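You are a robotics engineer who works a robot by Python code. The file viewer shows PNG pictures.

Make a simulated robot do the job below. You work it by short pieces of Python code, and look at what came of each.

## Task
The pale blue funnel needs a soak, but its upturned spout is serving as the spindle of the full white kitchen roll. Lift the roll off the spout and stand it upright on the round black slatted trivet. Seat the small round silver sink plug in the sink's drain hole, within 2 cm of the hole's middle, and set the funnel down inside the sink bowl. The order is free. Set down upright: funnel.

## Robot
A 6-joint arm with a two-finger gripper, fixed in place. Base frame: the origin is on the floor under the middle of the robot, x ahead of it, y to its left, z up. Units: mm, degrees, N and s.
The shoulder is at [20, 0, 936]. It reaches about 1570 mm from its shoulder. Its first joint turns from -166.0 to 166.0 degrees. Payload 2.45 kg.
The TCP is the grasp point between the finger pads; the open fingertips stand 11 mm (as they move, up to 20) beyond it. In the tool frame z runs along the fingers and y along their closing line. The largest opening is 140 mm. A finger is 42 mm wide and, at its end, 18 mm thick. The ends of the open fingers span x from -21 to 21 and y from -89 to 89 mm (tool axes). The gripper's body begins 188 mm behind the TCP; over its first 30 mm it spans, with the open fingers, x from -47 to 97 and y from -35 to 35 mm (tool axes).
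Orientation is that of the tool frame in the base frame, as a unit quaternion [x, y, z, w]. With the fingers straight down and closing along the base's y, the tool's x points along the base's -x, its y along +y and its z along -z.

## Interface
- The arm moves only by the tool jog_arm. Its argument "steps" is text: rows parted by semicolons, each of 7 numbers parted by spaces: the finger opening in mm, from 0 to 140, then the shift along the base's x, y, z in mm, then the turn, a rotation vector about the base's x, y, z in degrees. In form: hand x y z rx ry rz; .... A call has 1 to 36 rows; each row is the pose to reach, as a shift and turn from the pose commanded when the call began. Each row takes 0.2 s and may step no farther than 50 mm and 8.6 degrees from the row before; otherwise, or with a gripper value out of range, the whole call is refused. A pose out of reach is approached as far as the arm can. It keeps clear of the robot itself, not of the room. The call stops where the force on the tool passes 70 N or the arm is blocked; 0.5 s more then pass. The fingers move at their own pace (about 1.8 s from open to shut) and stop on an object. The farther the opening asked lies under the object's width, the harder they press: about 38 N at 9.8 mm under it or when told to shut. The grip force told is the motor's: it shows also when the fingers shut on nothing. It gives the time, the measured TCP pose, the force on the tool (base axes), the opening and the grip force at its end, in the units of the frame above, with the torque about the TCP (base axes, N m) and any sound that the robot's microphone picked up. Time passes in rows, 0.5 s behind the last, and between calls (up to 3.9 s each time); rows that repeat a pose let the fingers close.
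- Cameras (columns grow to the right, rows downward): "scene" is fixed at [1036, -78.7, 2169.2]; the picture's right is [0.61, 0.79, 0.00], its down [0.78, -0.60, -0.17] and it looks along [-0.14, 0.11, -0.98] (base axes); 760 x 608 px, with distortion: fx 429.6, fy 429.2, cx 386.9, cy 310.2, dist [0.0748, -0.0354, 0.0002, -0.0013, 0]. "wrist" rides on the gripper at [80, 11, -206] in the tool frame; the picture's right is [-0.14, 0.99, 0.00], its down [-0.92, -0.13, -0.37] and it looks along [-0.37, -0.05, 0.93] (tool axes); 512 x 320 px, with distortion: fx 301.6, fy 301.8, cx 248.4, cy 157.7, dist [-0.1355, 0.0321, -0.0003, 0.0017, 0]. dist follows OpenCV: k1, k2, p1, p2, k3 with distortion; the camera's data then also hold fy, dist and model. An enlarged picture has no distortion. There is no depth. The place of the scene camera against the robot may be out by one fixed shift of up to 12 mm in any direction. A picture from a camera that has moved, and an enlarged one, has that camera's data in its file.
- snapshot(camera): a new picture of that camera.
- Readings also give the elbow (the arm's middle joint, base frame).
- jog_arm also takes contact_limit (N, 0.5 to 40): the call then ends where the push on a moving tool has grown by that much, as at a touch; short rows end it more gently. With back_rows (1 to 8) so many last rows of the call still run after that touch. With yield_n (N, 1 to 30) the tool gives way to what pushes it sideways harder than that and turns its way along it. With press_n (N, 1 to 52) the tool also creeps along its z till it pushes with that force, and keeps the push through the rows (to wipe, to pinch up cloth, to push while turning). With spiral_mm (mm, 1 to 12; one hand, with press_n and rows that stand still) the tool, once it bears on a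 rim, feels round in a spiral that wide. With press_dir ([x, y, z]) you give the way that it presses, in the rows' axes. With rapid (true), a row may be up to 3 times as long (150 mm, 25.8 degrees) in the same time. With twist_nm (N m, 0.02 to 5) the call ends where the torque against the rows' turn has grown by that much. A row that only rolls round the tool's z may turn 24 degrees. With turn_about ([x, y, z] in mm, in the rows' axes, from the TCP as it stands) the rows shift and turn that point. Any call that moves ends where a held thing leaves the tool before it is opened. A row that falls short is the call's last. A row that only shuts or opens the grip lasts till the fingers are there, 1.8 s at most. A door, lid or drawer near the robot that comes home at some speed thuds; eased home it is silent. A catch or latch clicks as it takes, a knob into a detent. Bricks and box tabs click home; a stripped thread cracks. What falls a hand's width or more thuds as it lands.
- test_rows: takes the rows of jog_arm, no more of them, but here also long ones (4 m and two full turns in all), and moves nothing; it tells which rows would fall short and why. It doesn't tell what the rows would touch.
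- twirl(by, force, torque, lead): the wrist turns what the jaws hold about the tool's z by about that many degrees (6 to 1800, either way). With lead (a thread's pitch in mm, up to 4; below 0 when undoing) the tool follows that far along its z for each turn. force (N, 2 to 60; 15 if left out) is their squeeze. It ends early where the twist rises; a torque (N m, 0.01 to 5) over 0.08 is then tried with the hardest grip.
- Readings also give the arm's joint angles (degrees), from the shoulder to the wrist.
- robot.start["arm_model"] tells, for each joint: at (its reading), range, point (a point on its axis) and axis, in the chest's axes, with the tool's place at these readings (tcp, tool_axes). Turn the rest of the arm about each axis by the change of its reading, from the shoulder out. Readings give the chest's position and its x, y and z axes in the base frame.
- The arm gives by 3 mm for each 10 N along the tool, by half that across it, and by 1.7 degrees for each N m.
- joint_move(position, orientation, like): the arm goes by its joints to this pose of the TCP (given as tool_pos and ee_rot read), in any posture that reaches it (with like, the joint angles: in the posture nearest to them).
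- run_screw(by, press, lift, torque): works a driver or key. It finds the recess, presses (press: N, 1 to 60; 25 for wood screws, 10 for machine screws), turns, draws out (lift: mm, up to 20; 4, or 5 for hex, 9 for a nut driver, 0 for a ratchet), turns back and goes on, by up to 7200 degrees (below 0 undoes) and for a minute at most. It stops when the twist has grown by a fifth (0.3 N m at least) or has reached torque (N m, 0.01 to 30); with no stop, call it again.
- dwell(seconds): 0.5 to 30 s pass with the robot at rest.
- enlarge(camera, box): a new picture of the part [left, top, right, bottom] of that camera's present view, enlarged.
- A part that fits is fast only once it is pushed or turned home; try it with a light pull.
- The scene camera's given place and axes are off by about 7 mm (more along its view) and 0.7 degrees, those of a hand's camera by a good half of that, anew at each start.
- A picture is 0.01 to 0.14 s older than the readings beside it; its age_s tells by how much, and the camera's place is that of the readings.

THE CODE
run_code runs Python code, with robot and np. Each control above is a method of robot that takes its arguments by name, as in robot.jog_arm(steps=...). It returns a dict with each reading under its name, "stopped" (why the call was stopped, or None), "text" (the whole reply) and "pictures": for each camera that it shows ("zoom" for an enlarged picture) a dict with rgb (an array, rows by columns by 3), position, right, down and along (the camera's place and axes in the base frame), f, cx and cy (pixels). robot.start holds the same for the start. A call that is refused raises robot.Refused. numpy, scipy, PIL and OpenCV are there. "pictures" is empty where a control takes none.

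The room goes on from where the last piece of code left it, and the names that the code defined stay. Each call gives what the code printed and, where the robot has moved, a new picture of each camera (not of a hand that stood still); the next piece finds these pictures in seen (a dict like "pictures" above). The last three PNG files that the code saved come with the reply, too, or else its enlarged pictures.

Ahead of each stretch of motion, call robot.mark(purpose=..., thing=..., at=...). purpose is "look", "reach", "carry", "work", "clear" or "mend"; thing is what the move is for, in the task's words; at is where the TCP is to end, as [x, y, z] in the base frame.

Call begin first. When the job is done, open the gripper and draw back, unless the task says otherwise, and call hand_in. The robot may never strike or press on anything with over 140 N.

Request:
begin()

```text
The code runs in /workdir/runs/start0.
time: 0.0
tool_pos: [541.5, 427.8, 1266.1]
ee_rot: [0.0, 1.0, 0.0, 0.0]
force: [0.9, 0.6, -0.3]
ft_torque: [0.02, 0.0, -0.04]
opening: 140.1
grasp_force: 0.1
joint angles: [-39.3, 6.4, 0.0, 93.0, 0.0, 80.6, 39.3]
elbow: [117.4, 81.6, 1627.0]
chest position: [-0.3, 1.1, 936.3]
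chest axes: [[1.0, 0.0, -0.0001], [0.0, 1.0, -0.0001], [0.0001, 0.0001, 1.0]]
at 0 s; pictures: scene, wrist
```

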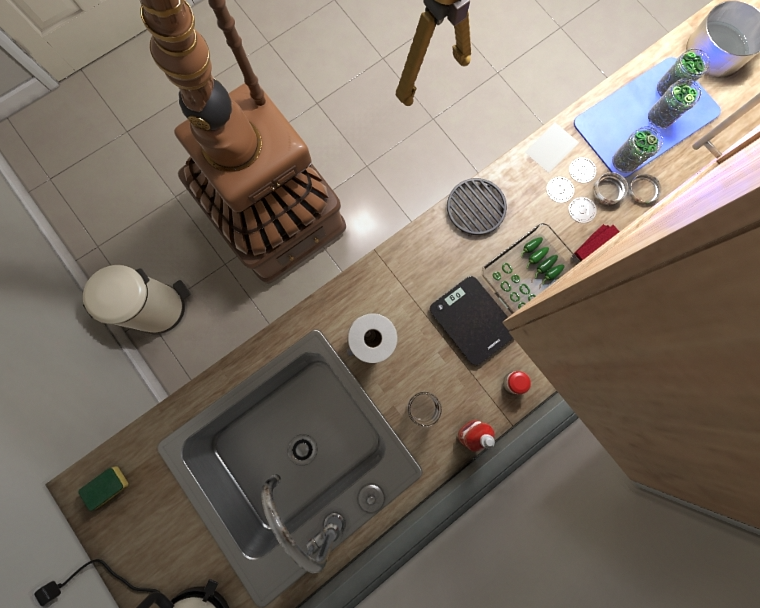

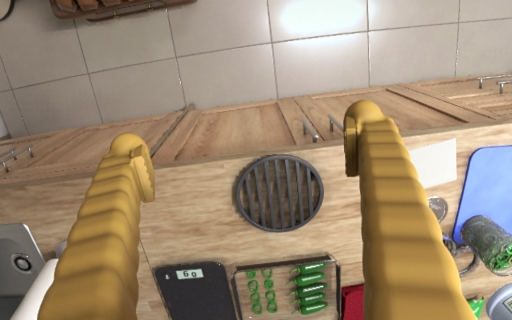

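```python
import json
print(robot.start.keys())
for k,v in robot.start.items():
    if k!='pictures': print(k, v)
for c,p in robot.start['pictures'].items():
    print(c,{k:(v if k!='rgb' else v.shape) for k,v in p.items()})
r=robot.enlarge(camera='scene',box=[320,280,440,376])
print({k:(v if k!='rgb' else v.shape) for k,v in r['pictures']['zoom'].items()})
r=robot.enlarge(camera='scene',box=[270,410,410,530])
r=robot.enlarge(camera='scene',box=[420,160,540,256])
```

```text
dict_keys(['stopped', 'text', 'time', 'tool_pos', 'ee_rot', 'force', 'ft_torque', 'opening', 'grasp_force', 'joint angles', 'elbow', 'chest position', 'chest axes', 'pictures', 'arm_model'])
stopped None
text time: 0.0
tool_pos: [541.5, 427.8, 1266.1]
ee_rot: [0.0, 1.0, 0.0, 0.0]
force: [0.9, 0.6, -0.3]
ft_torque: [0.02, 0.0, -0.04]
opening: 140.1
grasp_force: 0.1
joint angles: [-39.3, 6.4, 0.0, 93.0, 0.0, 80.6, 39.3]
elbow: [117.4, 81.6, 1627.0]
chest position: [-0.3, 1.1, 936.3]
chest axes: [[1.0, 0.0, -0.0001], [0.0, 1.0, -0.0001], [0.0001, 0.0001, 1.0]]
time 0.0
tool_pos [541.5, 427.8, 1266.1]
ee_rot [0.0, 1.0, 0.0, 0.0]
force [0.9, 0.6, -0.3]
ft_torque [0.02, 0.0, -0.04]
opening 140.1
grasp_force 0.1
joint angles [-39.3, 6.4, 0.0, 93.0, 0.0, 80.6, 39.3]
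elbow [117.4, 81.6, 1627.0]
chest position [-0.3, 1.1, 936.3]
chest axes [[1.0, 0.0, -0.0001], [0.0, 1.0, -0.0001], [0.0001, 0.0001, 1.0]]
arm_model {'at': [-39.3, 6.35, 0.0, 93.0, -0.01, 80.65, 39.31], 'range': [[-164.0, 164.0], [-84.0, 118.0], [0.0, 0.0], [2.0, 147.0], [-164.0, 164.0], [-115.0, 115.0], [-172.0, 172.0]], 'point': [[20.0, -0.1, -216.9], [19.9, -0.1, 0.3], [37.9, 14.6, 209.0], [116.8, 79.2, 690.7], [257.3, 194.2, 709.5], [542.8, 427.9, 648.8], [542.8, 427.9, 578.8]], 'axis': [[0.0001, 0.0001, -1.0], [-0.6334, 0.7738, 0.0], [0.0, 0.0, 0.0], [-0.6334, 0.7738, 0.0], [0.7635, 0.625, -0.1624], [-0.6334, 0.7738, -0.0001], [0.0002, 0.0, -1.0]], 'slides': [False, False, False, False, False, False, False], 'tcp': [542.9, 427.9, 328.8], 'tool_axes': [[-1.0, 0.0001, -0.0002], [0.0001, 1.0, 0.0], [0.0002, 0.0, -1.0]]}
scene {'position': array([1036. ,  -78.7, 2169.2]), 'right': array([0.6074, 0.7944, 0.    ]), 'down': array([ 0.7822, -0.598 , -0.1748]), 'along': array([-0.1389,  0.1062, -0.9846]), 'f': 429.6, 'cx': 386.9, 'cy': 310.2, 'fy': 429.2, 'dist': array([ 0.0748, -0.0354,  0.0002, -0.0013,  0.    ]), 'model': 'radial', 'age_s': 0.064, 'rgb': (608, 760, 3)}
wrist {'position': array([ 462.8,  439. , 1471.3]), 'right': array([ 1.384e-01,  9.904e-01, -5.000e-04]), 'down': array([ 0.9209, -0.1286,  0.3679]), 'along': array([ 0.3642, -0.0513, -0.9299]), 'f': 301.6, 'cx': 248.4, 'cy': 157.7, 'fy': 301.8, 'dist': array([-0.1355,  0.0321, -0.0003,  0.0017,  0.    ]), 'model': 'radial', 'age_s': 0.018, 'rgb': (320, 512, 3)}
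{'position': array([1036. ,  -78.7, 2169.2]), 'right': array([0.6074, 0.7944, 0.    ]), 'down': array([ 0.7822, -0.598 , -0.1748]), 'along': array([-0.1389,  0.1062, -0.9846]), 'f': 2716.8, 'cx': 423.2, 'cy': 191.0, 'age_s': 0.064, 'rgb': (607, 760, 3)}
at 0 s; pictures: 002_zoom.png, 003_zoom.png, 004_zoom.png
```

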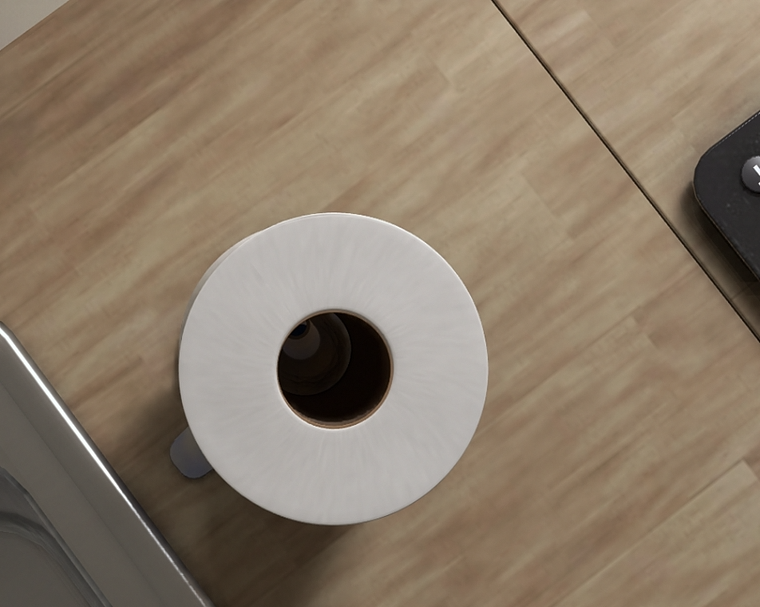

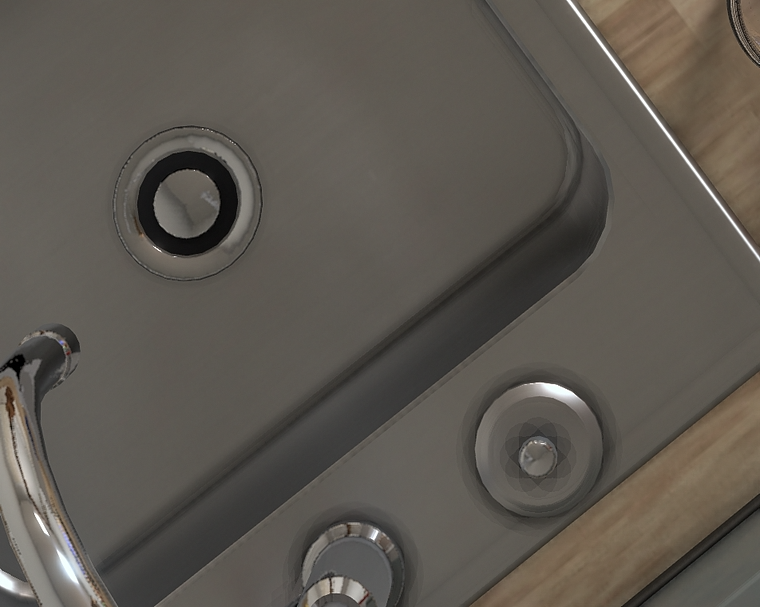

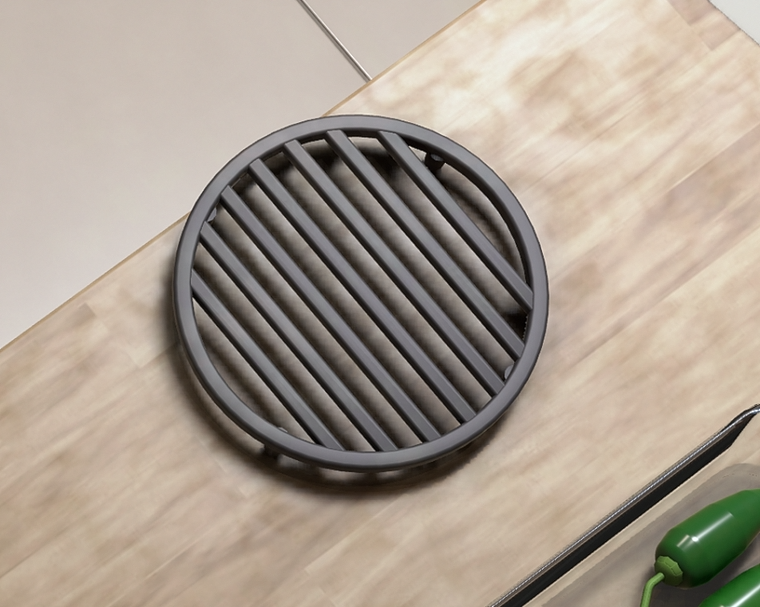

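```python
import cv2
from PIL import Image, ImageDraw
from scipy.spatial.transform import Rotation as R
np.set_printoptions(precision=1,suppress=True)
def ray(p,u,v):
    fx=p['f']; fy=p.get('fy',fx)
    if 'dist' in p and p['dist'] is not None:
        K=np.array([[fx,0,p['cx']],[0,fy,p['cy']],[0,0,1.]])
        x,y=cv2.undistortPointsIter(np.array([[[u,v]]],float),K,np.array(p['dist'],float),None,None,(3,100,1e-9))[0,0]
    else:
        x=(u-p['cx'])/fx; y=(v-p['cy'])/fy
    d=np.array(p['right'])*x+np.array(p['down'])*y+np.array(p['along'])
    return np.array(p['position'],float), d/np.linalg.norm(d)
def atz(p,u,v,z):
    o,d=ray(p,u,v); return o+d*(z-o[2])/d[2]
def proj(p,X):
    X=np.atleast_2d(np.array(X,float))-p['position']
    x=X@p['right']/(X@p['along']); y=X@p['down']/(X@p['along'])
    if 'dist' in p and p['dist'] is not None:
        k1,k2,p1,p2,k3=p['dist']; r2=x*x+y*y
        s=1+k1*r2+k2*r2**2+k3*r2**3
        x,y=x*s+2*p1*x*y+p2*(r2+2*x*x), y*s+p1*(r2+2*y*y)+2*p2*x*y
    return np.c_[p['f']*x+p['cx'], p.get('fy',p['f'])*y+p['cy']]
def tri(*obs):
    A=np.zeros((3,3)); b=np.zeros(3); rs=[]
    for p,u,v in obs:
        o,d=ray(p,u,v); M=np.eye(3)-np.outer(d,d); A+=M; b+=M@o; rs.append((o,M))
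    X=np.linalg.solve(A,b)
    return X,[round(float(np.linalg.norm(M@(X-o))),1) for o,M in rs]
S0=robot.start['pictures']['scene']; W0=robot.start['pictures']['wrist']
Z={}
def zoom(name,cam,box):
    Z[name]=robot.enlarge(camera=cam,box=box)['pictures']['zoom']; return Z[name]
zoom('w_triv','wrist',[200,140,360,240])
zoom('w_roll','wrist',[0,210,176,320])
zoom('w_scale','wrist',[140,245,260,320])
```

```text
at 0 s; pictures: 005_zoom.png, 006_zoom.png, 007_zoom.png
```

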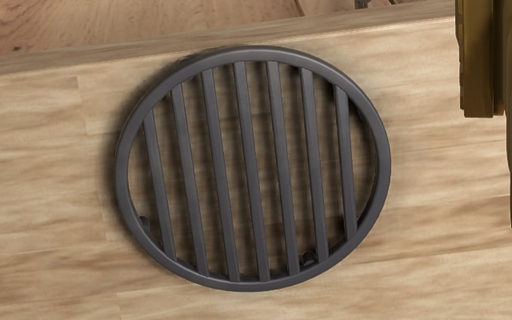

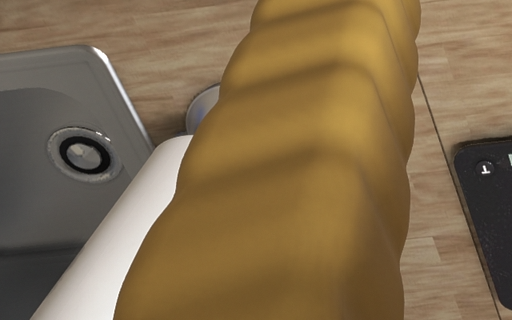

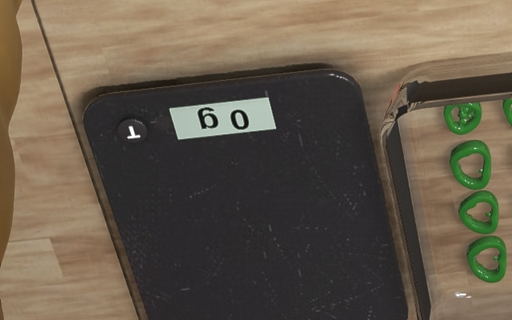

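```python
zoom('s_scale','scene',[410,260,540,364])
zoom('s_sink','scene',[140,320,500,608])
zoom('s_right','scene',[400,200,760,488])
```

```text
at 0 s; pictures: 008_zoom.png, 009_zoom.png, 010_zoom.png
```

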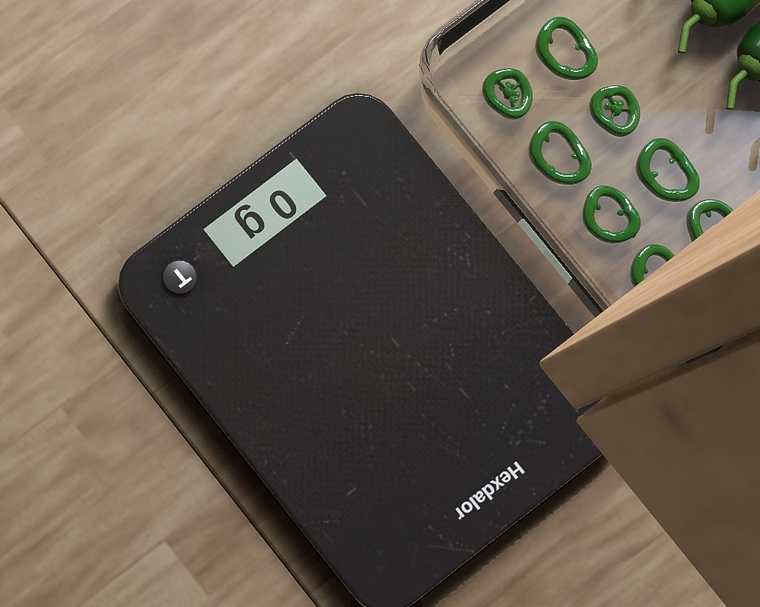

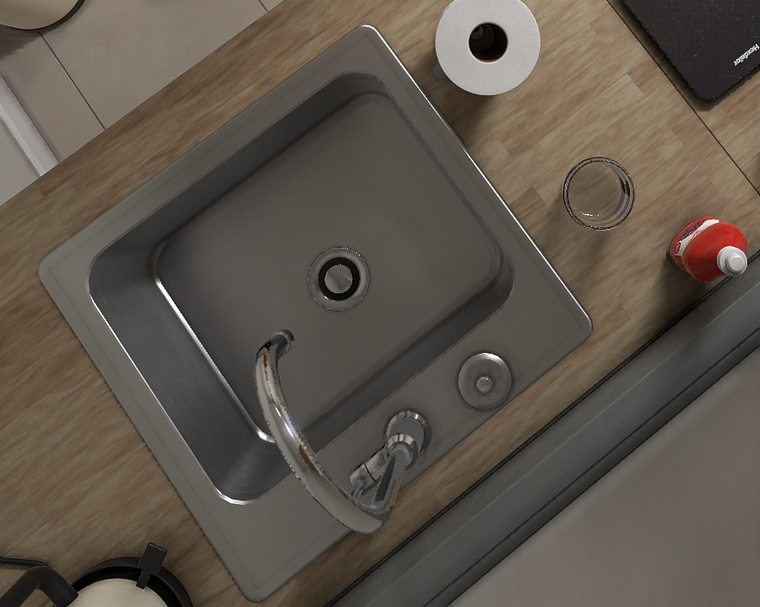

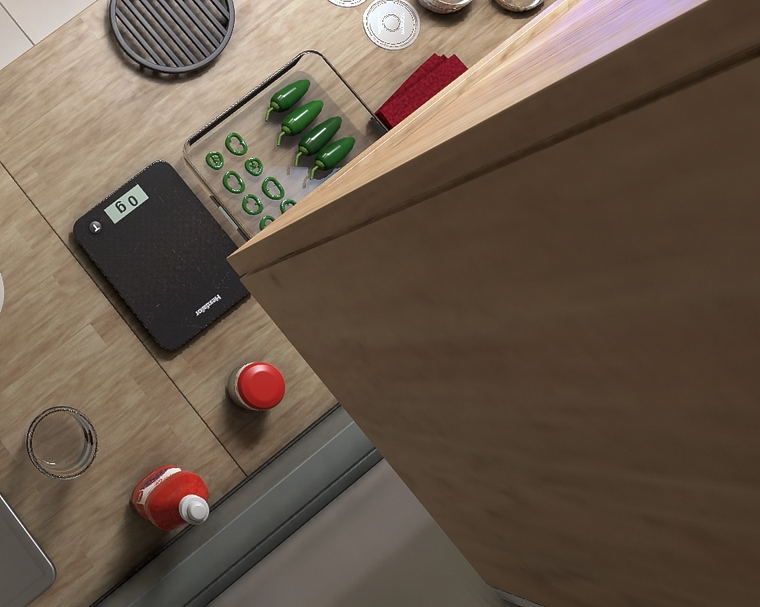

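```python
a=Z['w_scale']; b=Z['s_scale']
for (u1,v1),(u2,v2) in [((170,108),(204,229)),((270,96.5),(297,159)),((276,128.5),(326,195)),((178,139.5),(233,266)),((132,132),(180,277)),((470,164),(560,152)),((479,213),(612,213))]:
    print(tri((a,u1,v1),(b,u2,v2)))
zoom('s_triv','scene',[420,160,540,256]); zoom('s_roll','scene',[320,280,440,376]); zoom('s_drain','scene',[270,410,410,530])
print('trivet',tri((Z['w_triv'],253,169),(Z['s_triv'],362,293)))
print('drain',tri((Z['w_roll'],84,155),(Z['s_drain'],187,203)))
print('sink corner',tri((Z['w_roll'],100,48),(Z['s_sink'],372,26)))
zoom('w_roll2','wrist',[0,215,90,275])
```

```text
(array([935.8, 205.4, 931.7]), [3.8, 3.8])
(array([936.4, 265.8, 930.6]), [3.6, 3.6])
(array([959.8, 265.1, 931.9]), [3.8, 3.8])
(array([959.6, 205. , 932.3]), [3.8, 3.8])
(array([947.9, 180. , 934.7]), [3.7, 3.7])
(array([1014.5,  376.4,  921.2]), [4.4, 4.4])
(array([1054.9,  376.7,  921.7]), [4.3, 4.3])
trivet (array([769.5, 466.5, 921.2]), [4.6, 4.6])
drain (array([1026. , -410.7,  743.8]), [3.1, 3.1])
sink corner (array([ 781.7, -142.8,  912.6]), [4.8, 4.8])
at 0 s; pictures: 012_zoom.png, 013_zoom.png, 014_zoom.png
```

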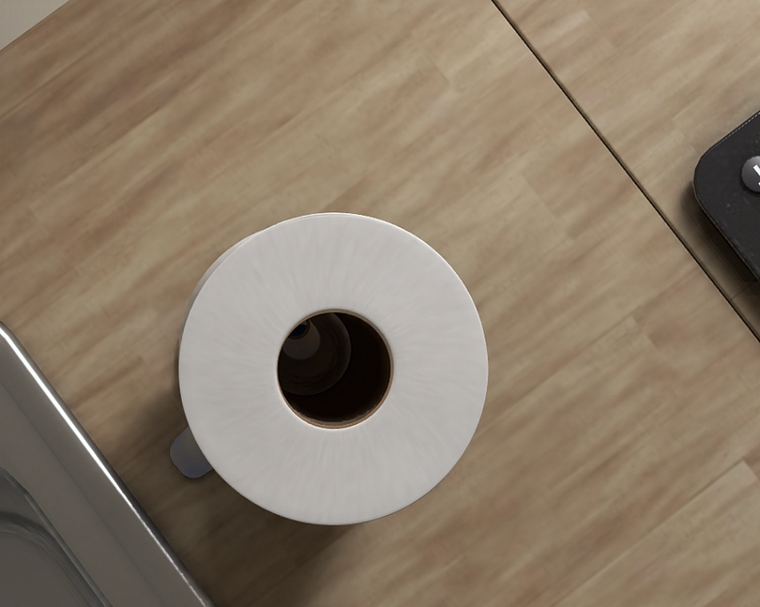

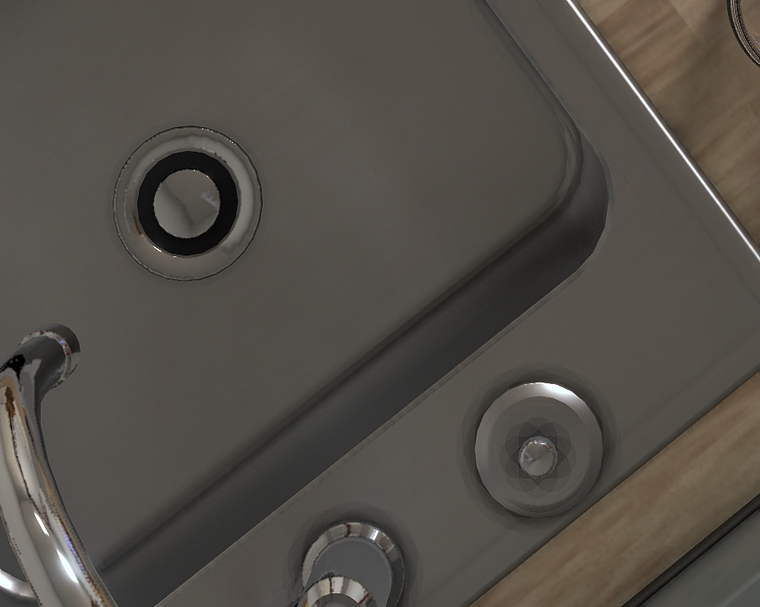

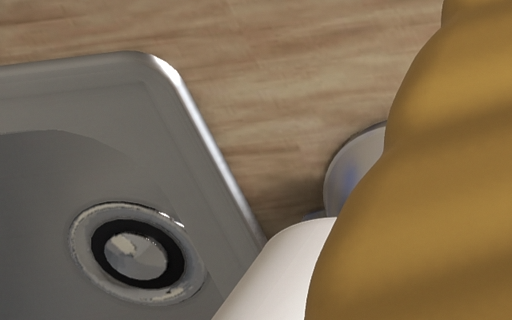

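```python
zoom('s_hand','scene',[370,0,510,112])
p=Z['s_roll']
for z in (1150,1180,1200,1230,1260):
    c=atz(p,333.5,368.5,z); print(z,c,np.linalg.norm(atz(p,179,368,z)-atz(p,488,368,z)),np.linalg.norm(atz(p,333,212,z)-atz(p,333,524,z)), np.linalg.norm(atz(p,277,369,z)-atz(p,394,369,z)))
p=Z['s_drain']
for z in (910,915,930): print('plug',atz(p,539,449,z),atz(p,538,456,z),np.linalg.norm(atz(p,475,449,z)-atz(p,604,449,z)),np.linalg.norm(atz(p,519,456,z)-atz(p,557,456,z)))
for z in (744,): print('drain',atz(p,187,203,z),[np.linalg.norm(atz(p,a,203,z)-atz(p,b,203,z)) for a,b in ((113,262),(137,238),(153,221))])
for z in (1350,1400,1450,1500): print('cab',atz(S0,505,322,z))
print('wall',atz(S0,430,520,910),atz(S0,556,394,910))
print('edge',atz(S0,47,485,910),atz(S0,375,250,910))
for u,v in ((372,26),(39,270),(255,602),(594,325),(360,73),(90,280),(235,503),(514,280)): print('sink',atz(Z['s_sink'],u,v,912))
print('tap base',atz(Z['s_sink'],408,432,912)); print('glass',atz(Z['s_sink'],598,193,1000))
im=Image.fromarray(Z['s_roll']['rgb']).crop((230,260,440,470)).resize((840,840),Image.BICUBIC)
arr=(np.clip((np.array(im)/255.)**0.5*1.3,0,1)*255).astype(np.uint8); Image.fromarray(arr).save('core.png')
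Image.fromarray(Z['s_hand']['rgb']).save('hand.png')
```

```text
1150 [ 925.6  -36.8 1150. ] 116.38776794103906 118.00502242854459 44.06630818744345
1180 [ 928.9  -38.1 1180. ] 112.96191134936805 114.5315621922256 42.76922297784446
1200 [ 931.1  -38.9 1200. ] 110.67800695492063 112.21592203467955 41.90449950477848
1230 [ 934.3  -40.1 1230. ] 107.25215036324947 108.74246179836057 40.6074142951795
1260 [ 937.6  -41.4 1260. ] 103.82629377157838 105.26900156204148 39.310329085580456
plug [1246.8 -293.9  910. ] [1249.3 -296.5  910. ] 69.03904527112559 20.32651221792211
plug [1246. -293.  915.] [1248.5 -295.6  915. ] 68.76490674955981 20.245800209432968
plug [1243.5 -290.5  930. ] [1245.9 -293.   930. ] 67.94249118486243 20.003664183965267
drain [1028.4 -408.6  744. ] [np.float64(91.9354714687995), np.float64(62.318675290931225), np.float64(41.95712791864676)]
cab [1076.4  175.7 1350. ]
cab [1073.9  160.2 1400. ]
cab [1071.4  144.7 1450. ]
cab [1069.   129.1 1500. ]
wall [1386.6 -199.8  910. ] [1343.2  292.3  910. ]
edge [ 683.8 -955.3  910. ] [688.1 141.6 910. ]
sink [ 785.4 -139.9  912. ]
sink [ 781.6 -675.8  912. ]
sink [1279.8 -675.1  912. ]
sink [1278.1 -139.8  912. ]
sink [ 827.8 -190.6  912. ]
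sink [ 832.9 -629.5  912. ]
sink [1171.3 -630.9  912. ]
sink [1170.3 -188.3  912. ]
tap base [1236.2 -408.5  912. ]
glass [1141.8  -35.2 1000. ]
at 0 s; pictures: core.png, hand.png
```

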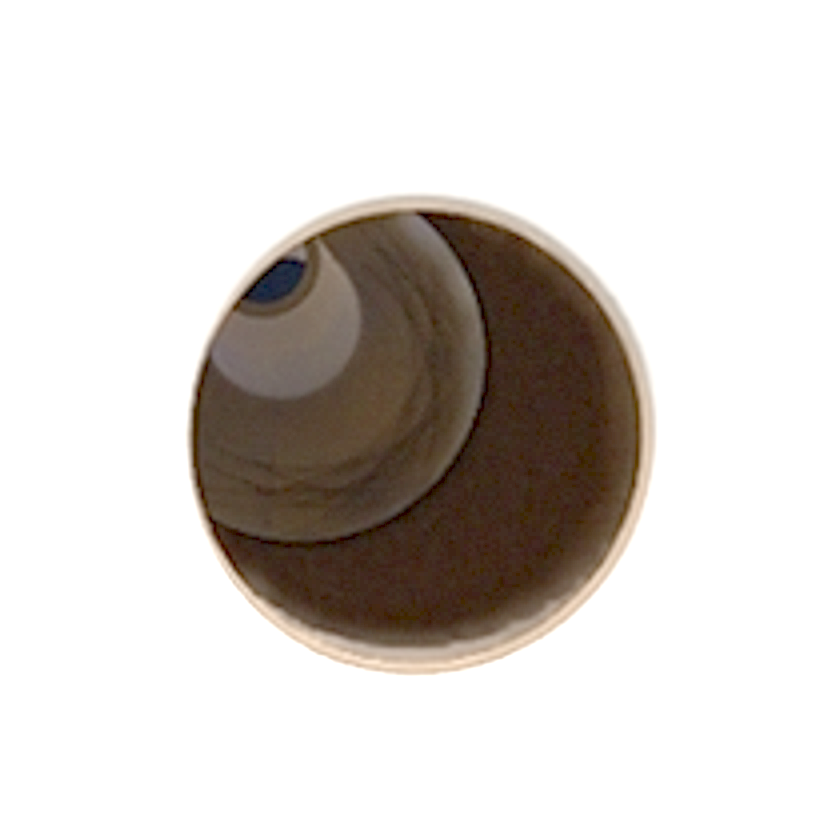

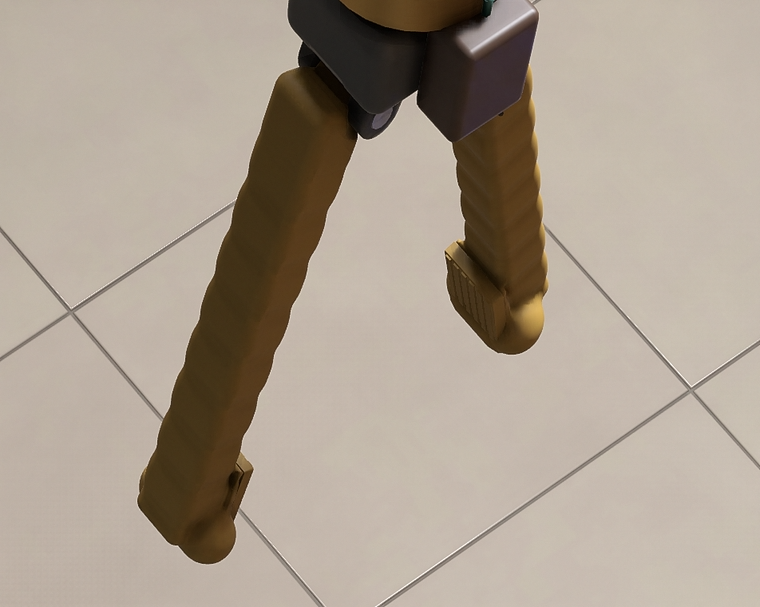

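```python
def rectify(p,origin,ex,ey,w,h,s):
    uu,vv=np.meshgrid(np.arange(int(w*s))/s,np.arange(int(h*s))/s)
    X=np.array(origin)+uu[...,None]*np.array(ex)+vv[...,None]*np.array(ey)
    uv=proj(p,X.reshape(-1,3)).reshape(uu.shape+(2,)).astype(np.float32)
    return cv2.remap(p['rgb'],uv[...,0],uv[...,1],cv2.INTER_CUBIC)
def grid(im,s,step,x0=0,y0=0,sx=1,sy=1):
    im=Image.fromarray(im); d=ImageDraw.Draw(im)
    for i in np.arange(0,im.size[0]/s,step):
        d.line([(i*s,0),(i*s,im.size[1])],fill=(0,255,255)); d.text((i*s+2,2),str(int(x0+sx*i)),fill=(255,0,0))
    for j in np.arange(0,im.size[1]/s,step):
        d.line([(0,j*s),(im.size[0],j*s)],fill=(0,255,255)); d.text((2,j*s+2),str(int(y0+sy*j)),fill=(255,0,0))
    return im
im=rectify(Z['s_hand'],[541.5+15,427.8-120,1266+220],[0,1,0],[0,0,-1],240,280,3)
grid(im,3,20,-120,-220).save('hand.png')
zoom('w_f1','wrist',[60,110,220,210]); zoom('w_f2','wrist',[290,90,450,190])
Image.fromarray(np.vstack([Z['w_f1']['rgb'],Z['w_f2']['rgb']])).save('f.png')
```

```text
at 0 s; pictures: hand.png, f.png
```

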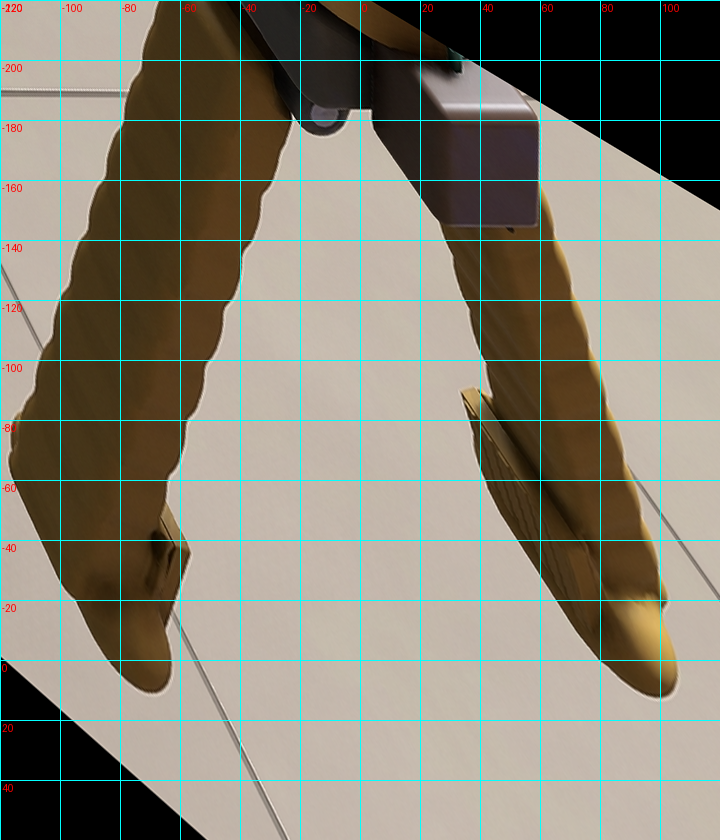

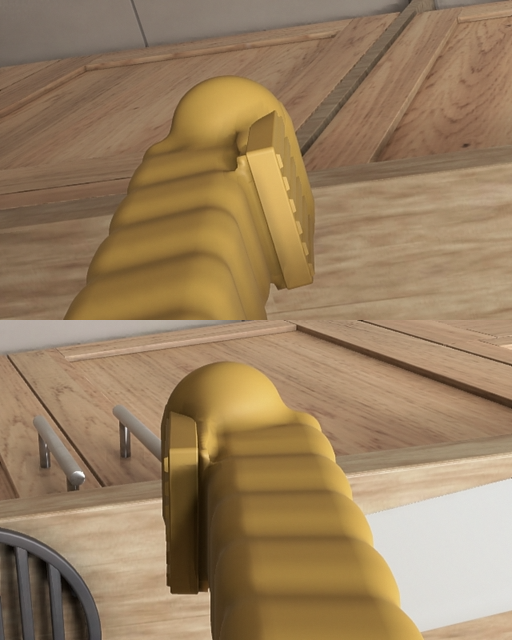

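```python
from scipy.optimize import least_squares
T0=np.array(robot.start['tool_pos']); R0=R.from_quat(robot.start['ee_rot']).as_matrix()
def sym(l,r):
    def f(q):
        a=T0+R0@np.array([q[0],-q[1],q[2]]); b=T0+R0@np.array([q[0],q[1],q[2]])
        return np.r_[proj(Z['w_f1'],a)[0]-l, proj(Z['w_f2'],b)[0]-r]
    s=least_squares(f,[0,60,-20]); return s.x,s.fun
print('upper +x',sym((272,147),(170,127)))
print('upper -x',sym((313,283),(167,273)))
print('lower +x',sym((277,111),(170,92)))
print('tip',sym((225,76),(228,42)))
p=Z['s_roll']
# core bottom circle centre, from crop (230,260), scale 4
cb=(230+298/4,260+352/4); print(cb)
for zt in (1180,1200,1220,1240):
    c=atz(p,335,368.3,zt); o,d=ray(p,*cb)
    t=((c-o)[:2]@d[:2])/(d[:2]@d[:2]); print(zt,c,o+t*d)
w=Z['w_roll2']
for zz in (910,): print([atz(w,u,v,zz) for u,v in ((323,195),(335,155),(355,134),(385,121))])
for zz in (940,960,980): print(zz,[atz(w,u,v,zz) for u,v in ((275,235),(300,222),(335,217))])
print('tab',[atz(p,u,v,912) for u,v in ((172,447),(188,477),(188,427),(212,470))])
```

```text
upper +x (array([ 26.3,  58.4, -46.4]), array([-0.1, -0.8,  0.1,  0.8]))
upper -x (array([ -0.3,  55.5, -52.6]), array([-0.1, -0.6,  0.1,  0.6]))
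lower +x (array([ 26.1,  65.8, -22.2]), array([-0. , -0.2,  0. ,  0.2]))
tip (array([28.1, 88.4,  7.2]), array([ 0.1,  0.5, -0.1, -0.5]))
(304.5, 348.0)
1180 [ 929.2  -37.6 1180. ] [ 926.8  -45.2 1266.1]
1200 [ 931.3  -38.4 1200. ] [ 929.   -45.8 1284.4]
1220 [ 933.5  -39.3 1220. ] [ 931.3  -46.5 1302.6]
1240 [ 935.6  -40.1 1240. ] [ 933.5  -47.2 1320.9]
[array([ 872.4, -104.9,  910. ]), array([848.8, -88.8, 910. ]), array([837.6, -73.6, 910. ]), array([832. , -55.4, 910. ])]
940 [array([ 871. , -109.3,  940. ]), array([864.9, -93.7, 940. ]), array([864.3, -75.2, 940. ])]
960 [array([855.6, -88.7, 960. ]), array([849.8, -73.7, 960. ]), array([849.2, -55.9, 960. ])]
980 [array([840.3, -68.1, 980. ]), array([834.6, -53.6, 980. ]), array([834.1, -36.5, 980. ])]
tab [array([ 883.6, -108.3,  912. ]), array([ 899.2, -110.7,  912. ]), array([880.7, -97. , 912. ]), array([ 903.3, -100. ,  912. ])]
at 0 s; pictures: none, as the robot has not moved
```

```python
def fitc(P):
    P=np.array(P,float); A=np.c_[2*P,np.ones(len(P))]; s=np.linalg.lstsq(A,(P**2).sum(1),rcond=None)[0]
    return s[:2],np.sqrt(s[2]+s[0]**2+s[1]**2)
cb,rb=fitc([(417,214),(462,262),(489,350),(470,435),(400,514),(300,542),(215,522)])
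ct,rt=fitc([(416,211),(560,262),(640,430),(585,580),(416,650),(250,575),(194,430),(250,285)])
print(cb,rb,ct,rt)
p=Z['s_roll']
for zt in (1180,1200,1220,1240):
    c=atz(p,230+ct[0]/4,260+ct[1]/4,zt); o,d=ray(p,230+cb[0]/4,260+cb[1]/4)
    b=o+d*np.linalg.norm(c-o)*rt/rb; print(c,b,np.linalg.norm(c-b))
zoom('s_tap','scene',[240,460,390,580])
for z in (1050,1100,1150,1200,1250): print(z,atz(S0,272,481,z),atz(S0,285,540,z),atz(S0,317,567,z))
```

```text
[302.4 357.6] 185.15372288391563 [417.7 431.1] 221.6781064693143
[ 928.9  -37.7 1180. ] [893.8 -34.8 986.3] 196.91761770486673
[ 931.   -38.5 1200. ] [ 896.7  -35.6 1010.2] 192.93626676057093
[ 933.2  -39.3 1220. ] [ 899.5  -36.5 1034.1] 188.95491581627516
[ 935.4  -40.1 1240. ] [ 902.4  -37.4 1058. ] 184.97356487197962
1050 [1044.2 -436.9 1050. ] [1171.4 -485.6 1050. ] [1264.7 -459.1 1050. ]
1100 [1043.9 -420.9 1100. ] [1165.4 -467.5 1100. ] [1254.5 -442.1 1100. ]
1150 [1043.5 -404.9 1150. ] [1159.3 -449.3 1150. ] [1244.3 -425.1 1150. ]
1200 [1043.1 -388.9 1200. ] [1153.3 -431.1 1200. ] [1234.1 -408.1 1200. ]
1250 [1042.8 -372.9 1250. ] [1147.2 -412.9 1250. ] [1223.8 -391.1 1250. ]
at 0 s; pictures: 018_zoom.png
```

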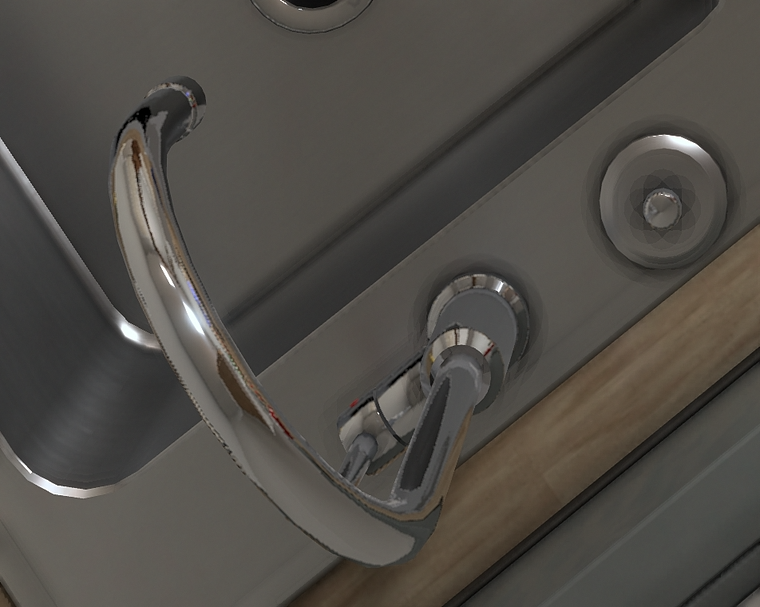

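```python
from scipy.interpolate import CubicSpline, PchipInterpolator
DOWN=R.from_quat([0,1,0,0])
cur={'p':np.array(robot.start['tool_pos'],float),'R':DOWN,'g':140.}
def ori(tilt=(0,0,0),yaw=0):  # yaw about base z first, then tilt (rotvec, deg, base axes)
    return R.from_rotvec(np.radians(tilt))*R.from_euler('z',yaw,degrees=True)*DOWN
def plan(wps,v=40,w=6.5,ease=True):
    P=[cur['p']]+[np.array(x[0],float) for x in wps]
    Rs=[cur['R']]; G=[cur['g']]
    for x in wps:
        Rs.append(x[1] if len(x)>1 and x[1] is not None else Rs[-1]); G.append(x[2] if len(x)>2 and x[2] is not None else G[-1])
    Q=np.array([np.r_[g,p-cur['p'],np.degrees((r*cur['R'].inv()).as_rotvec())] for p,r,g in zip(P,Rs,G)])
    seg=np.maximum(np.maximum(np.linalg.norm(np.diff(Q[:,1:4],axis=0),axis=1)/v,np.linalg.norm(np.diff(Q[:,4:],axis=0),axis=1)/w),1e-3)
    t=np.r_[0,np.cumsum(seg)]; f=PchipInterpolator(t,Q)
    tt=np.linspace(0,t[-1],2000); q=f(tt)
    ds=np.maximum(np.maximum(np.linalg.norm(np.diff(q[:,1:4],axis=0),axis=1)/v,np.linalg.norm(np.diff(q[:,4:],axis=0),axis=1)/w),1e-9)
    s=np.r_[0,np.cumsum(ds)]; n=max(1,int(np.ceil(s[-1]+(1.6 if ease else 0))))
    wt=np.ones(n)
    if ease and n>=4: wt[[0,-1]]=0.4; wt[[1,-2]]=0.8
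    ss=np.cumsum(wt)/wt.sum()*s[-1]
    rows=f(np.interp(ss,s,tt))
    return rows,(P[-1],Rs[-1],G[-1])
def txt(rows): return '; '.join(' '.join('%.2f'%x for x in r) for r in rows)
def show(r):
    print({k:r.get(k) for k in ('stopped','time','tool_pos','ee_rot','force','ft_torque','opening','grasp_force','joint angles','elbow')})
    for l in r['text'].split('\n'):
        if not any(l.startswith(k) for k in ('time','tool_pos','ee_rot','force','ft_t','opening','grasp_f','joint a','elbow','chest')): print('  >',l)
def go(wps,v=40,w=6.5,hold=0,ease=True,**kw):
    global last
    rows,(p,r,g)=plan(wps,v,w,ease)
    if hold: rows=np.vstack([rows]+[rows[-1:]]*hold)
    res=robot.jog_arm(steps=txt(rows),**kw); last=res; show(res)
    if res['stopped']: cur.update(p=np.array(res['tool_pos'],float),R=R.from_quat(res['ee_rot']),g=g)
    else: cur.update(p=p,R=r,g=g)
    return res
def test(wps,v=40,w=6.5):
    rows,_=plan(wps,v,w); print(len(rows),robot.test_rows(steps=txt(rows))['text'])
def grip(g,n=1):
    global last
    res=robot.jog_arm(steps=txt([[g,0,0,0,0,0,0]]*n)); cur['g']=g; last=res; show(res); return res
robot.mark(purpose='reach',thing='kitchen roll',at=[790,10,1320])
r=go([([790,10,1320],DOWN,140)])
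W1=robot.snapshot(camera='wrist')['pictures']['wrist']; S1=robot.snapshot(camera='scene')['pictures']['scene']
```

```text
{'stopped': None, 'time': 3.3, 'tool_pos': [790.2, 9.4, 1318.2], 'ee_rot': [0.0, 1.0, 0.001, -0.001], 'force': [0.3, -0.5, 0.1], 'ft_torque': [-0.05, -0.05, -0.01], 'opening': 140.1, 'grasp_force': 0.1, 'joint angles': [-0.7, 14.4, 0.0, 76.8, 0.2, 88.9, 0.7], 'elbow': [241.3, -0.3, 1601.8]}
  > joints allow a turn about the tool's z of: [170.0, -170.0]
at 3 s; pictures: scene, wrist
```

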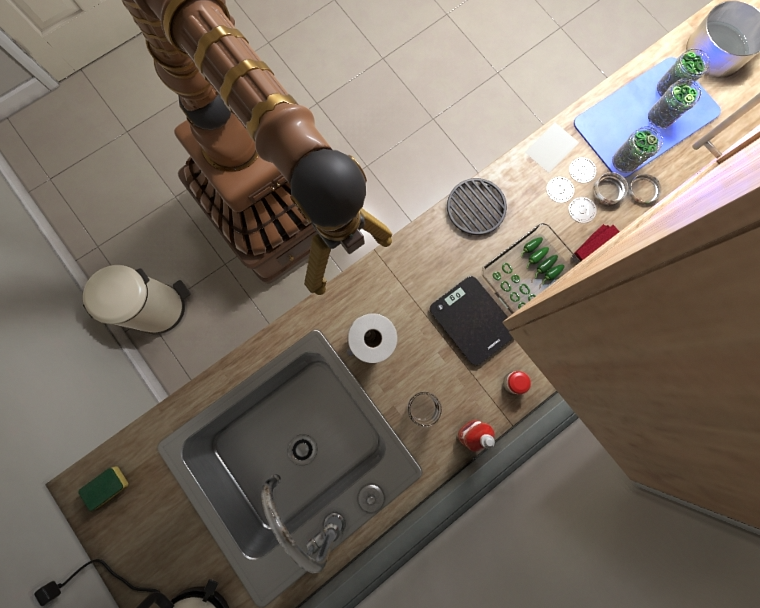

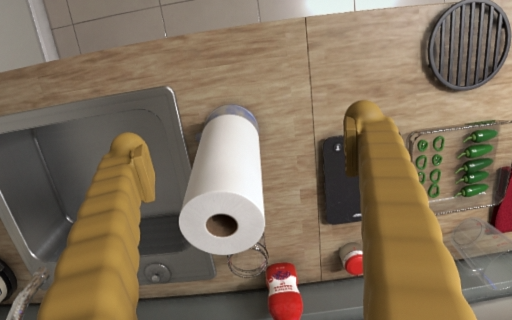

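```python
zoom('w1_roll','wrist',[160,90,290,265]); zoom('w1_top','wrist',[168,180,280,260]); zoom('w1_bot','wrist',[180,95,280,157])
for k in ('w1_roll','w1_top','w1_bot'): print(Z[k]['rgb'].shape,Z[k]['f'])
```

```text
(320, 512, 3) 537.5
(320, 512, 3) 1167.2
(320, 512, 3) 1525.9
at 3 s; pictures: 023_zoom.png, 024_zoom.png, 025_zoom.png
```

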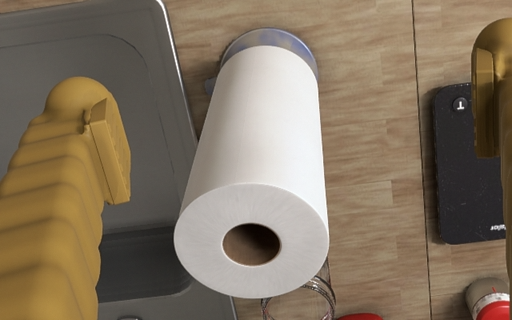

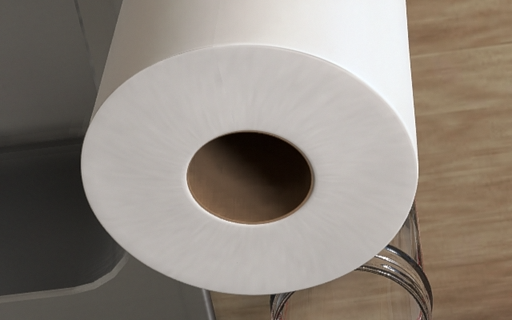

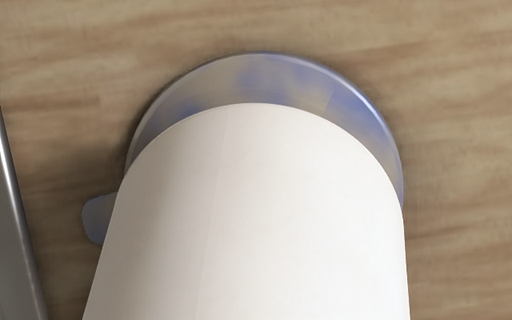

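```python
VIEWS={}  # name -> dict(tcp,R,pics)
def tiles(cam,boxes): return [robot.enlarge(camera=cam,box=b)['pictures']['zoom'] for b in boxes]
WB=[[x,y,x+192,y+120] for x in (0,160,320) for y in (0,100,200)]
def addview(name,res):
    VIEWS[name]=dict(tcp=np.array(res['tool_pos'],float),R=R.from_quat(res['ee_rot']),base=robot.snapshot(camera='wrist')['pictures']['wrist'],pics=tiles('wrist',WB))
VIEWS['0']=dict(tcp=T0,R=DOWN,base=W0,pics=[W0,Z['w_triv'],Z['w_roll'],Z['w_scale']])
addview('1',r)
SP=tiles('scene',[[x,y,x+190,y+152] for x,y in ((290,240),(400,150),(380,260),(370,370),(200,320),(140,420),(270,440),(500,110))])
sift=cv2.SIFT_create(contrastThreshold=0.008)
def topview(p,z,s=1.5):
    o=np.array([650,-750,z]); im=rectify(p,o,[0,1,0],[1,0,0],1550,750,s)
    m=rectify({**p,'rgb':np.full(p['rgb'].shape[:2],255,np.uint8)},o,[0,1,0],[1,0,0],1550,750,s)
    return cv2.cvtColor(im,cv2.COLOR_RGB2GRAY),m>250
def mosaic(pics,z,s=1.5):
    out=None
    for p in pics:
        g,m=topview(p,z,s)
        if out is None: out=np.zeros_like(g)
        out[m]=g[m]
    return out
MS=mosaic(SP,908); M0=mosaic(VIEWS['0']['pics'],908); M1=mosaic(VIEWS['1']['pics'],908)
Image.fromarray(np.vstack([MS,M0,M1])).resize((1162,1687)).save('mos.png')
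```

```text
at 3 s; pictures: mos.png
```

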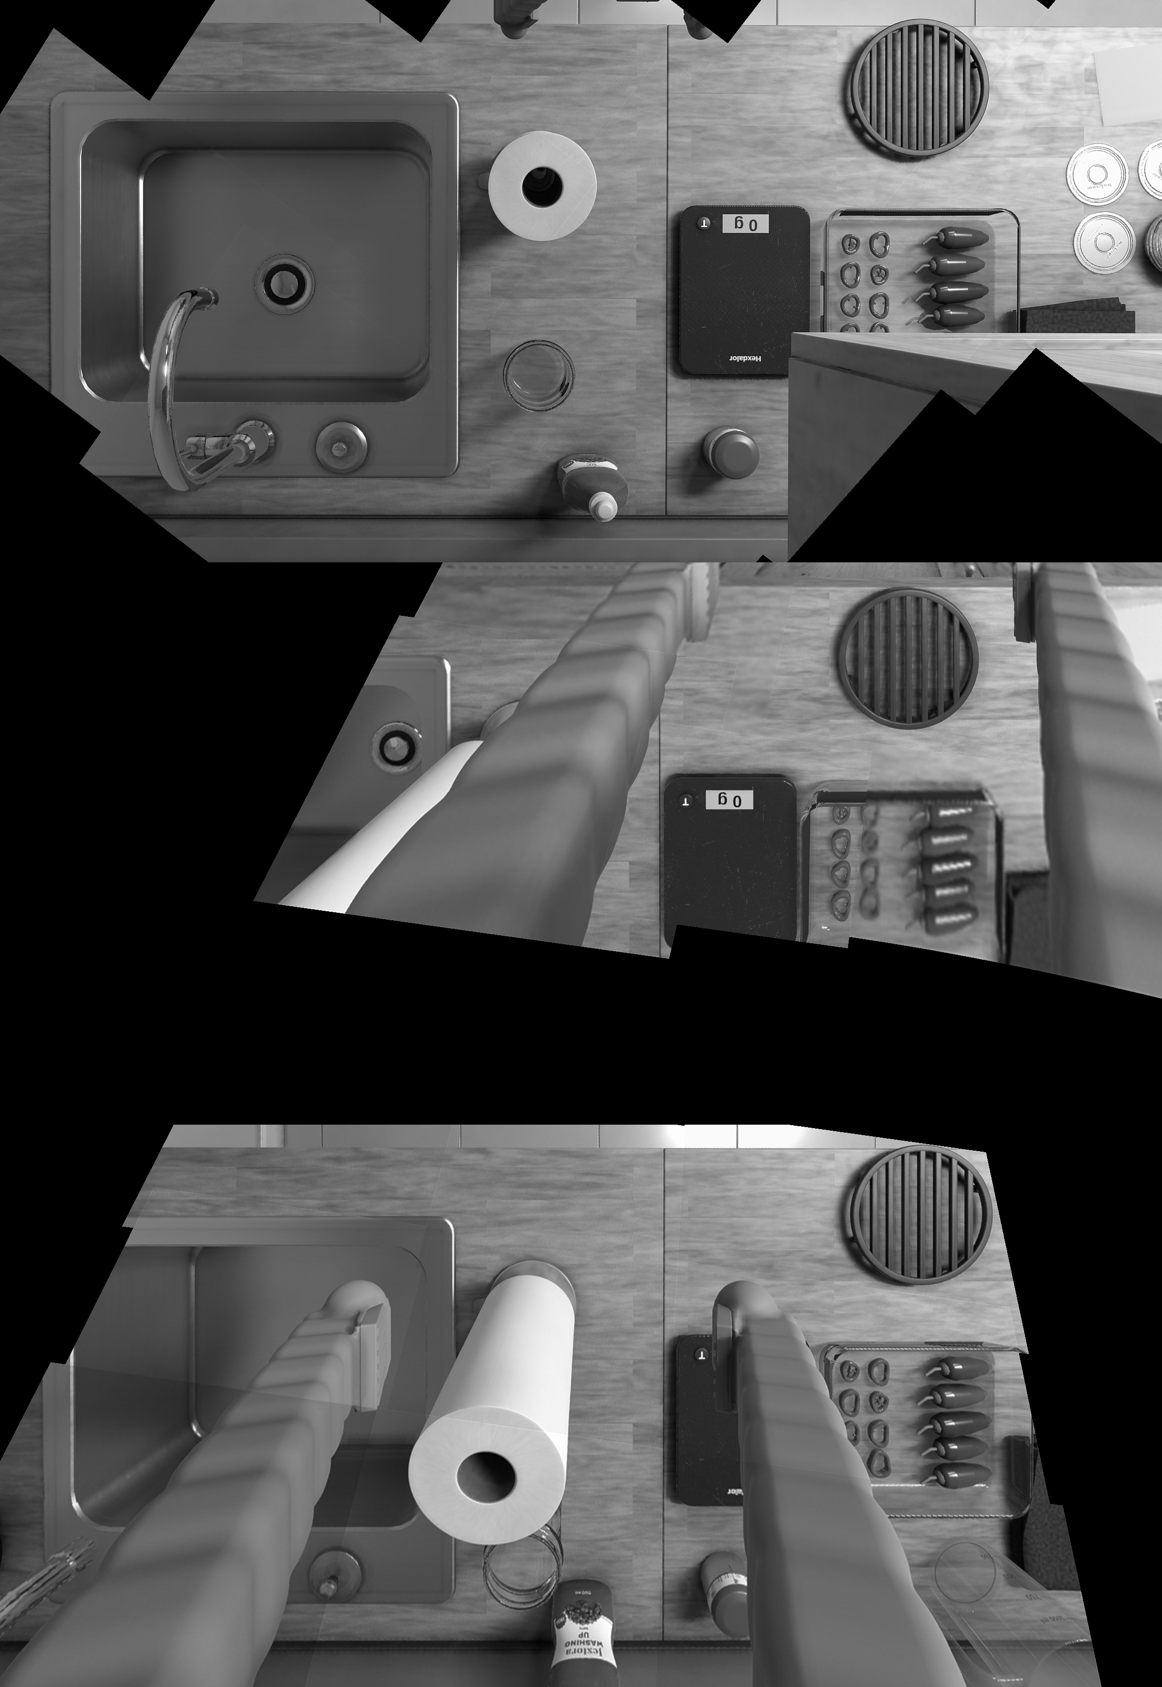

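```python
def hp(g): 
    g=g.astype(np.float32); return cv2.GaussianBlur(g,(0,0),1.5)-cv2.GaussianBlur(g,(0,0),9)
def match(A,B,z,s=1.5,h=30,sr=30,thr=0.72):
    a=hp(A); b=hp(B); out=[]
    for v in range(h+sr,A.shape[0]-h-sr,24):
        for u in range(h+sr,A.shape[1]-h-sr,30):
            x=650+v/s; y=-750+u/s
            if x<705 or x>1320: continue
            if 760<x<1300 and -700<y<-115: continue
            if 900<x<1170 and 135<y<640: continue
            if np.hypot(x-770,y-468)<125: continue
            if y>690: continue
            if A[v-h:v+h,u-h:u+h].min()==0 or B[v-h:v+h,u-h:u+h].min()==0: continue
            m=cv2.matchTemplate(b[v-h-sr:v+h+sr,u-h-sr:u+h+sr],a[v-h:v+h,u-h:u+h],cv2.TM_CCOEFF_NORMED)
            _,mx,_,(i,j)=cv2.minMaxLoc(m)
            if mx<thr or not(0<i<2*sr and 0<j<2*sr): continue
            di=0.5*(m[j,i-1]-m[j,i+1])/(m[j,i-1]-2*m[j,i]+m[j,i+1]); dj=0.5*(m[j-1,i]-m[j+1,i])/(m[j-1,i]-2*m[j,i]+m[j+1,i])
            out.append(([x,y,z],[x+(j+dj-sr)/s,y+(i+di-sr)/s,z]))
    return np.array(out)
MT={('s','0'):match(MS,M0,908),('s','1'):match(MS,M1,908),('1','0'):match(M1,M0,908)}
for k,m in MT.items(): print(k,len(m),np.median(m[:,1]-m[:,0],0),np.std(m[:,1]-m[:,0],0))
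CAL=np.zeros(13); CAL[12]=908
def corr(view,q=None):
    q=CAL if q is None else q
    if view=='s': return np.array(S0['position'])+q[0:3],R.from_rotvec(np.radians(q[3:6])),np.array(S0['position'])
    V=VIEWS[view]; o=np.array(V['base']['position'])
    return o+V['R'].apply(q[6:9]),R.from_rotvec(V['R'].apply(np.radians(q[9:12]))),o
def cp(p,view,q=None):
    o,dR,o0=corr(view,q); p=dict(p); p['position']=o
    for k in ('right','down','along'): p[k]=dR.apply(p[k])
    return p
def replane(view,X,q,z):
    o,dR,o0=corr(view,q); d=dR.apply(X-o0); return o+d*((z-o[2])/d[:,2])[:,None]
PTS=[]  # lists of (pic,view,u,v)
PTS.append([(Z['w_roll'],'0',84,155),(Z['s_drain'],'s',187,203)])
PTS.append([(Z['w1_top'],'1',250.5,177),(Z['s_roll'],'s',334.8,368)])
for (u1,v1),(u2,v2) in [((170,108),(204,229)),((270,96.5),(297,159)),((276,128.5),(326,195)),((178,139.5),(233,266))]: PTS.append([(Z['w_scale'],'0',u1,v1),(Z['s_scale'],'s',u2,v2)])
def resid(q):
    out=[q[0:3]/9,q[3:6]/0.5,q[6:9]/2.5,q[9:12]/0.3]
    for (a,b),m in MT.items():
        if len(m): out.append(((replane(a,m[:,0],q,q[12])-replane(b,m[:,1],q,q[12]))[:,:2]/1.5).ravel())
    for ob in PTS:
        X,e=tri(*[(cp(p,v,q),u,w) for p,v,u,w in ob])
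        for p,v,u,w in ob:
            o,d=ray(cp(p,v,q),u,w); out.append(np.cross(d,X-o)/0.5)
    return np.concatenate(out)
s=least_squares(resid,CAL,loss='soft_l1'); CAL=s.x; print(np.round(CAL,2).tolist(),np.median(abs(s.fun)))
print(np.sqrt(np.diag(np.linalg.inv(s.jac.T@s.jac))).round(2).tolist())
for ob in PTS: print(tri(*[(cp(p,v),u,w) for p,v,u,w in ob]))
```

```text
('s', '0') 225 [  0.4 -10.2   0. ] [1.4 1.8 0. ]
('s', '1') 474 [-0.3 -4.6  0. ] [0.9 2.  0. ]
('1', '0') 205 [ 1.3 -6.5  0. ] [1.1 1.7 0. ]
[-8.62, -5.51, 0.77, 0.17, -0.47, 0.36, -0.52, 0.34, 0.06, -0.06, -0.38, -0.27, 916.87] 0.09409013130147059
[3.54, 2.67, 2.47, 0.05, 0.12, 0.02, 2.54, 2.47, 2.41, 0.02, 0.03, 0.01, 2.41]
(array([1033.5, -409.2,  746.6]), [0.2, 0.2])
(array([ 930.4,  -41.7, 1200.8]), [0.1, 0.1])
(array([938. , 205.9, 934.8]), [0.1, 0.1])
(array([938. , 266.2, 934.1]), [0.3, 0.3])
(array([961.4, 265.7, 935.6]), [0.1, 0.1])
(array([961.7, 205.5, 935.7]), [0.1, 0.1])
at 3 s; pictures: none, as the robot has not moved
```

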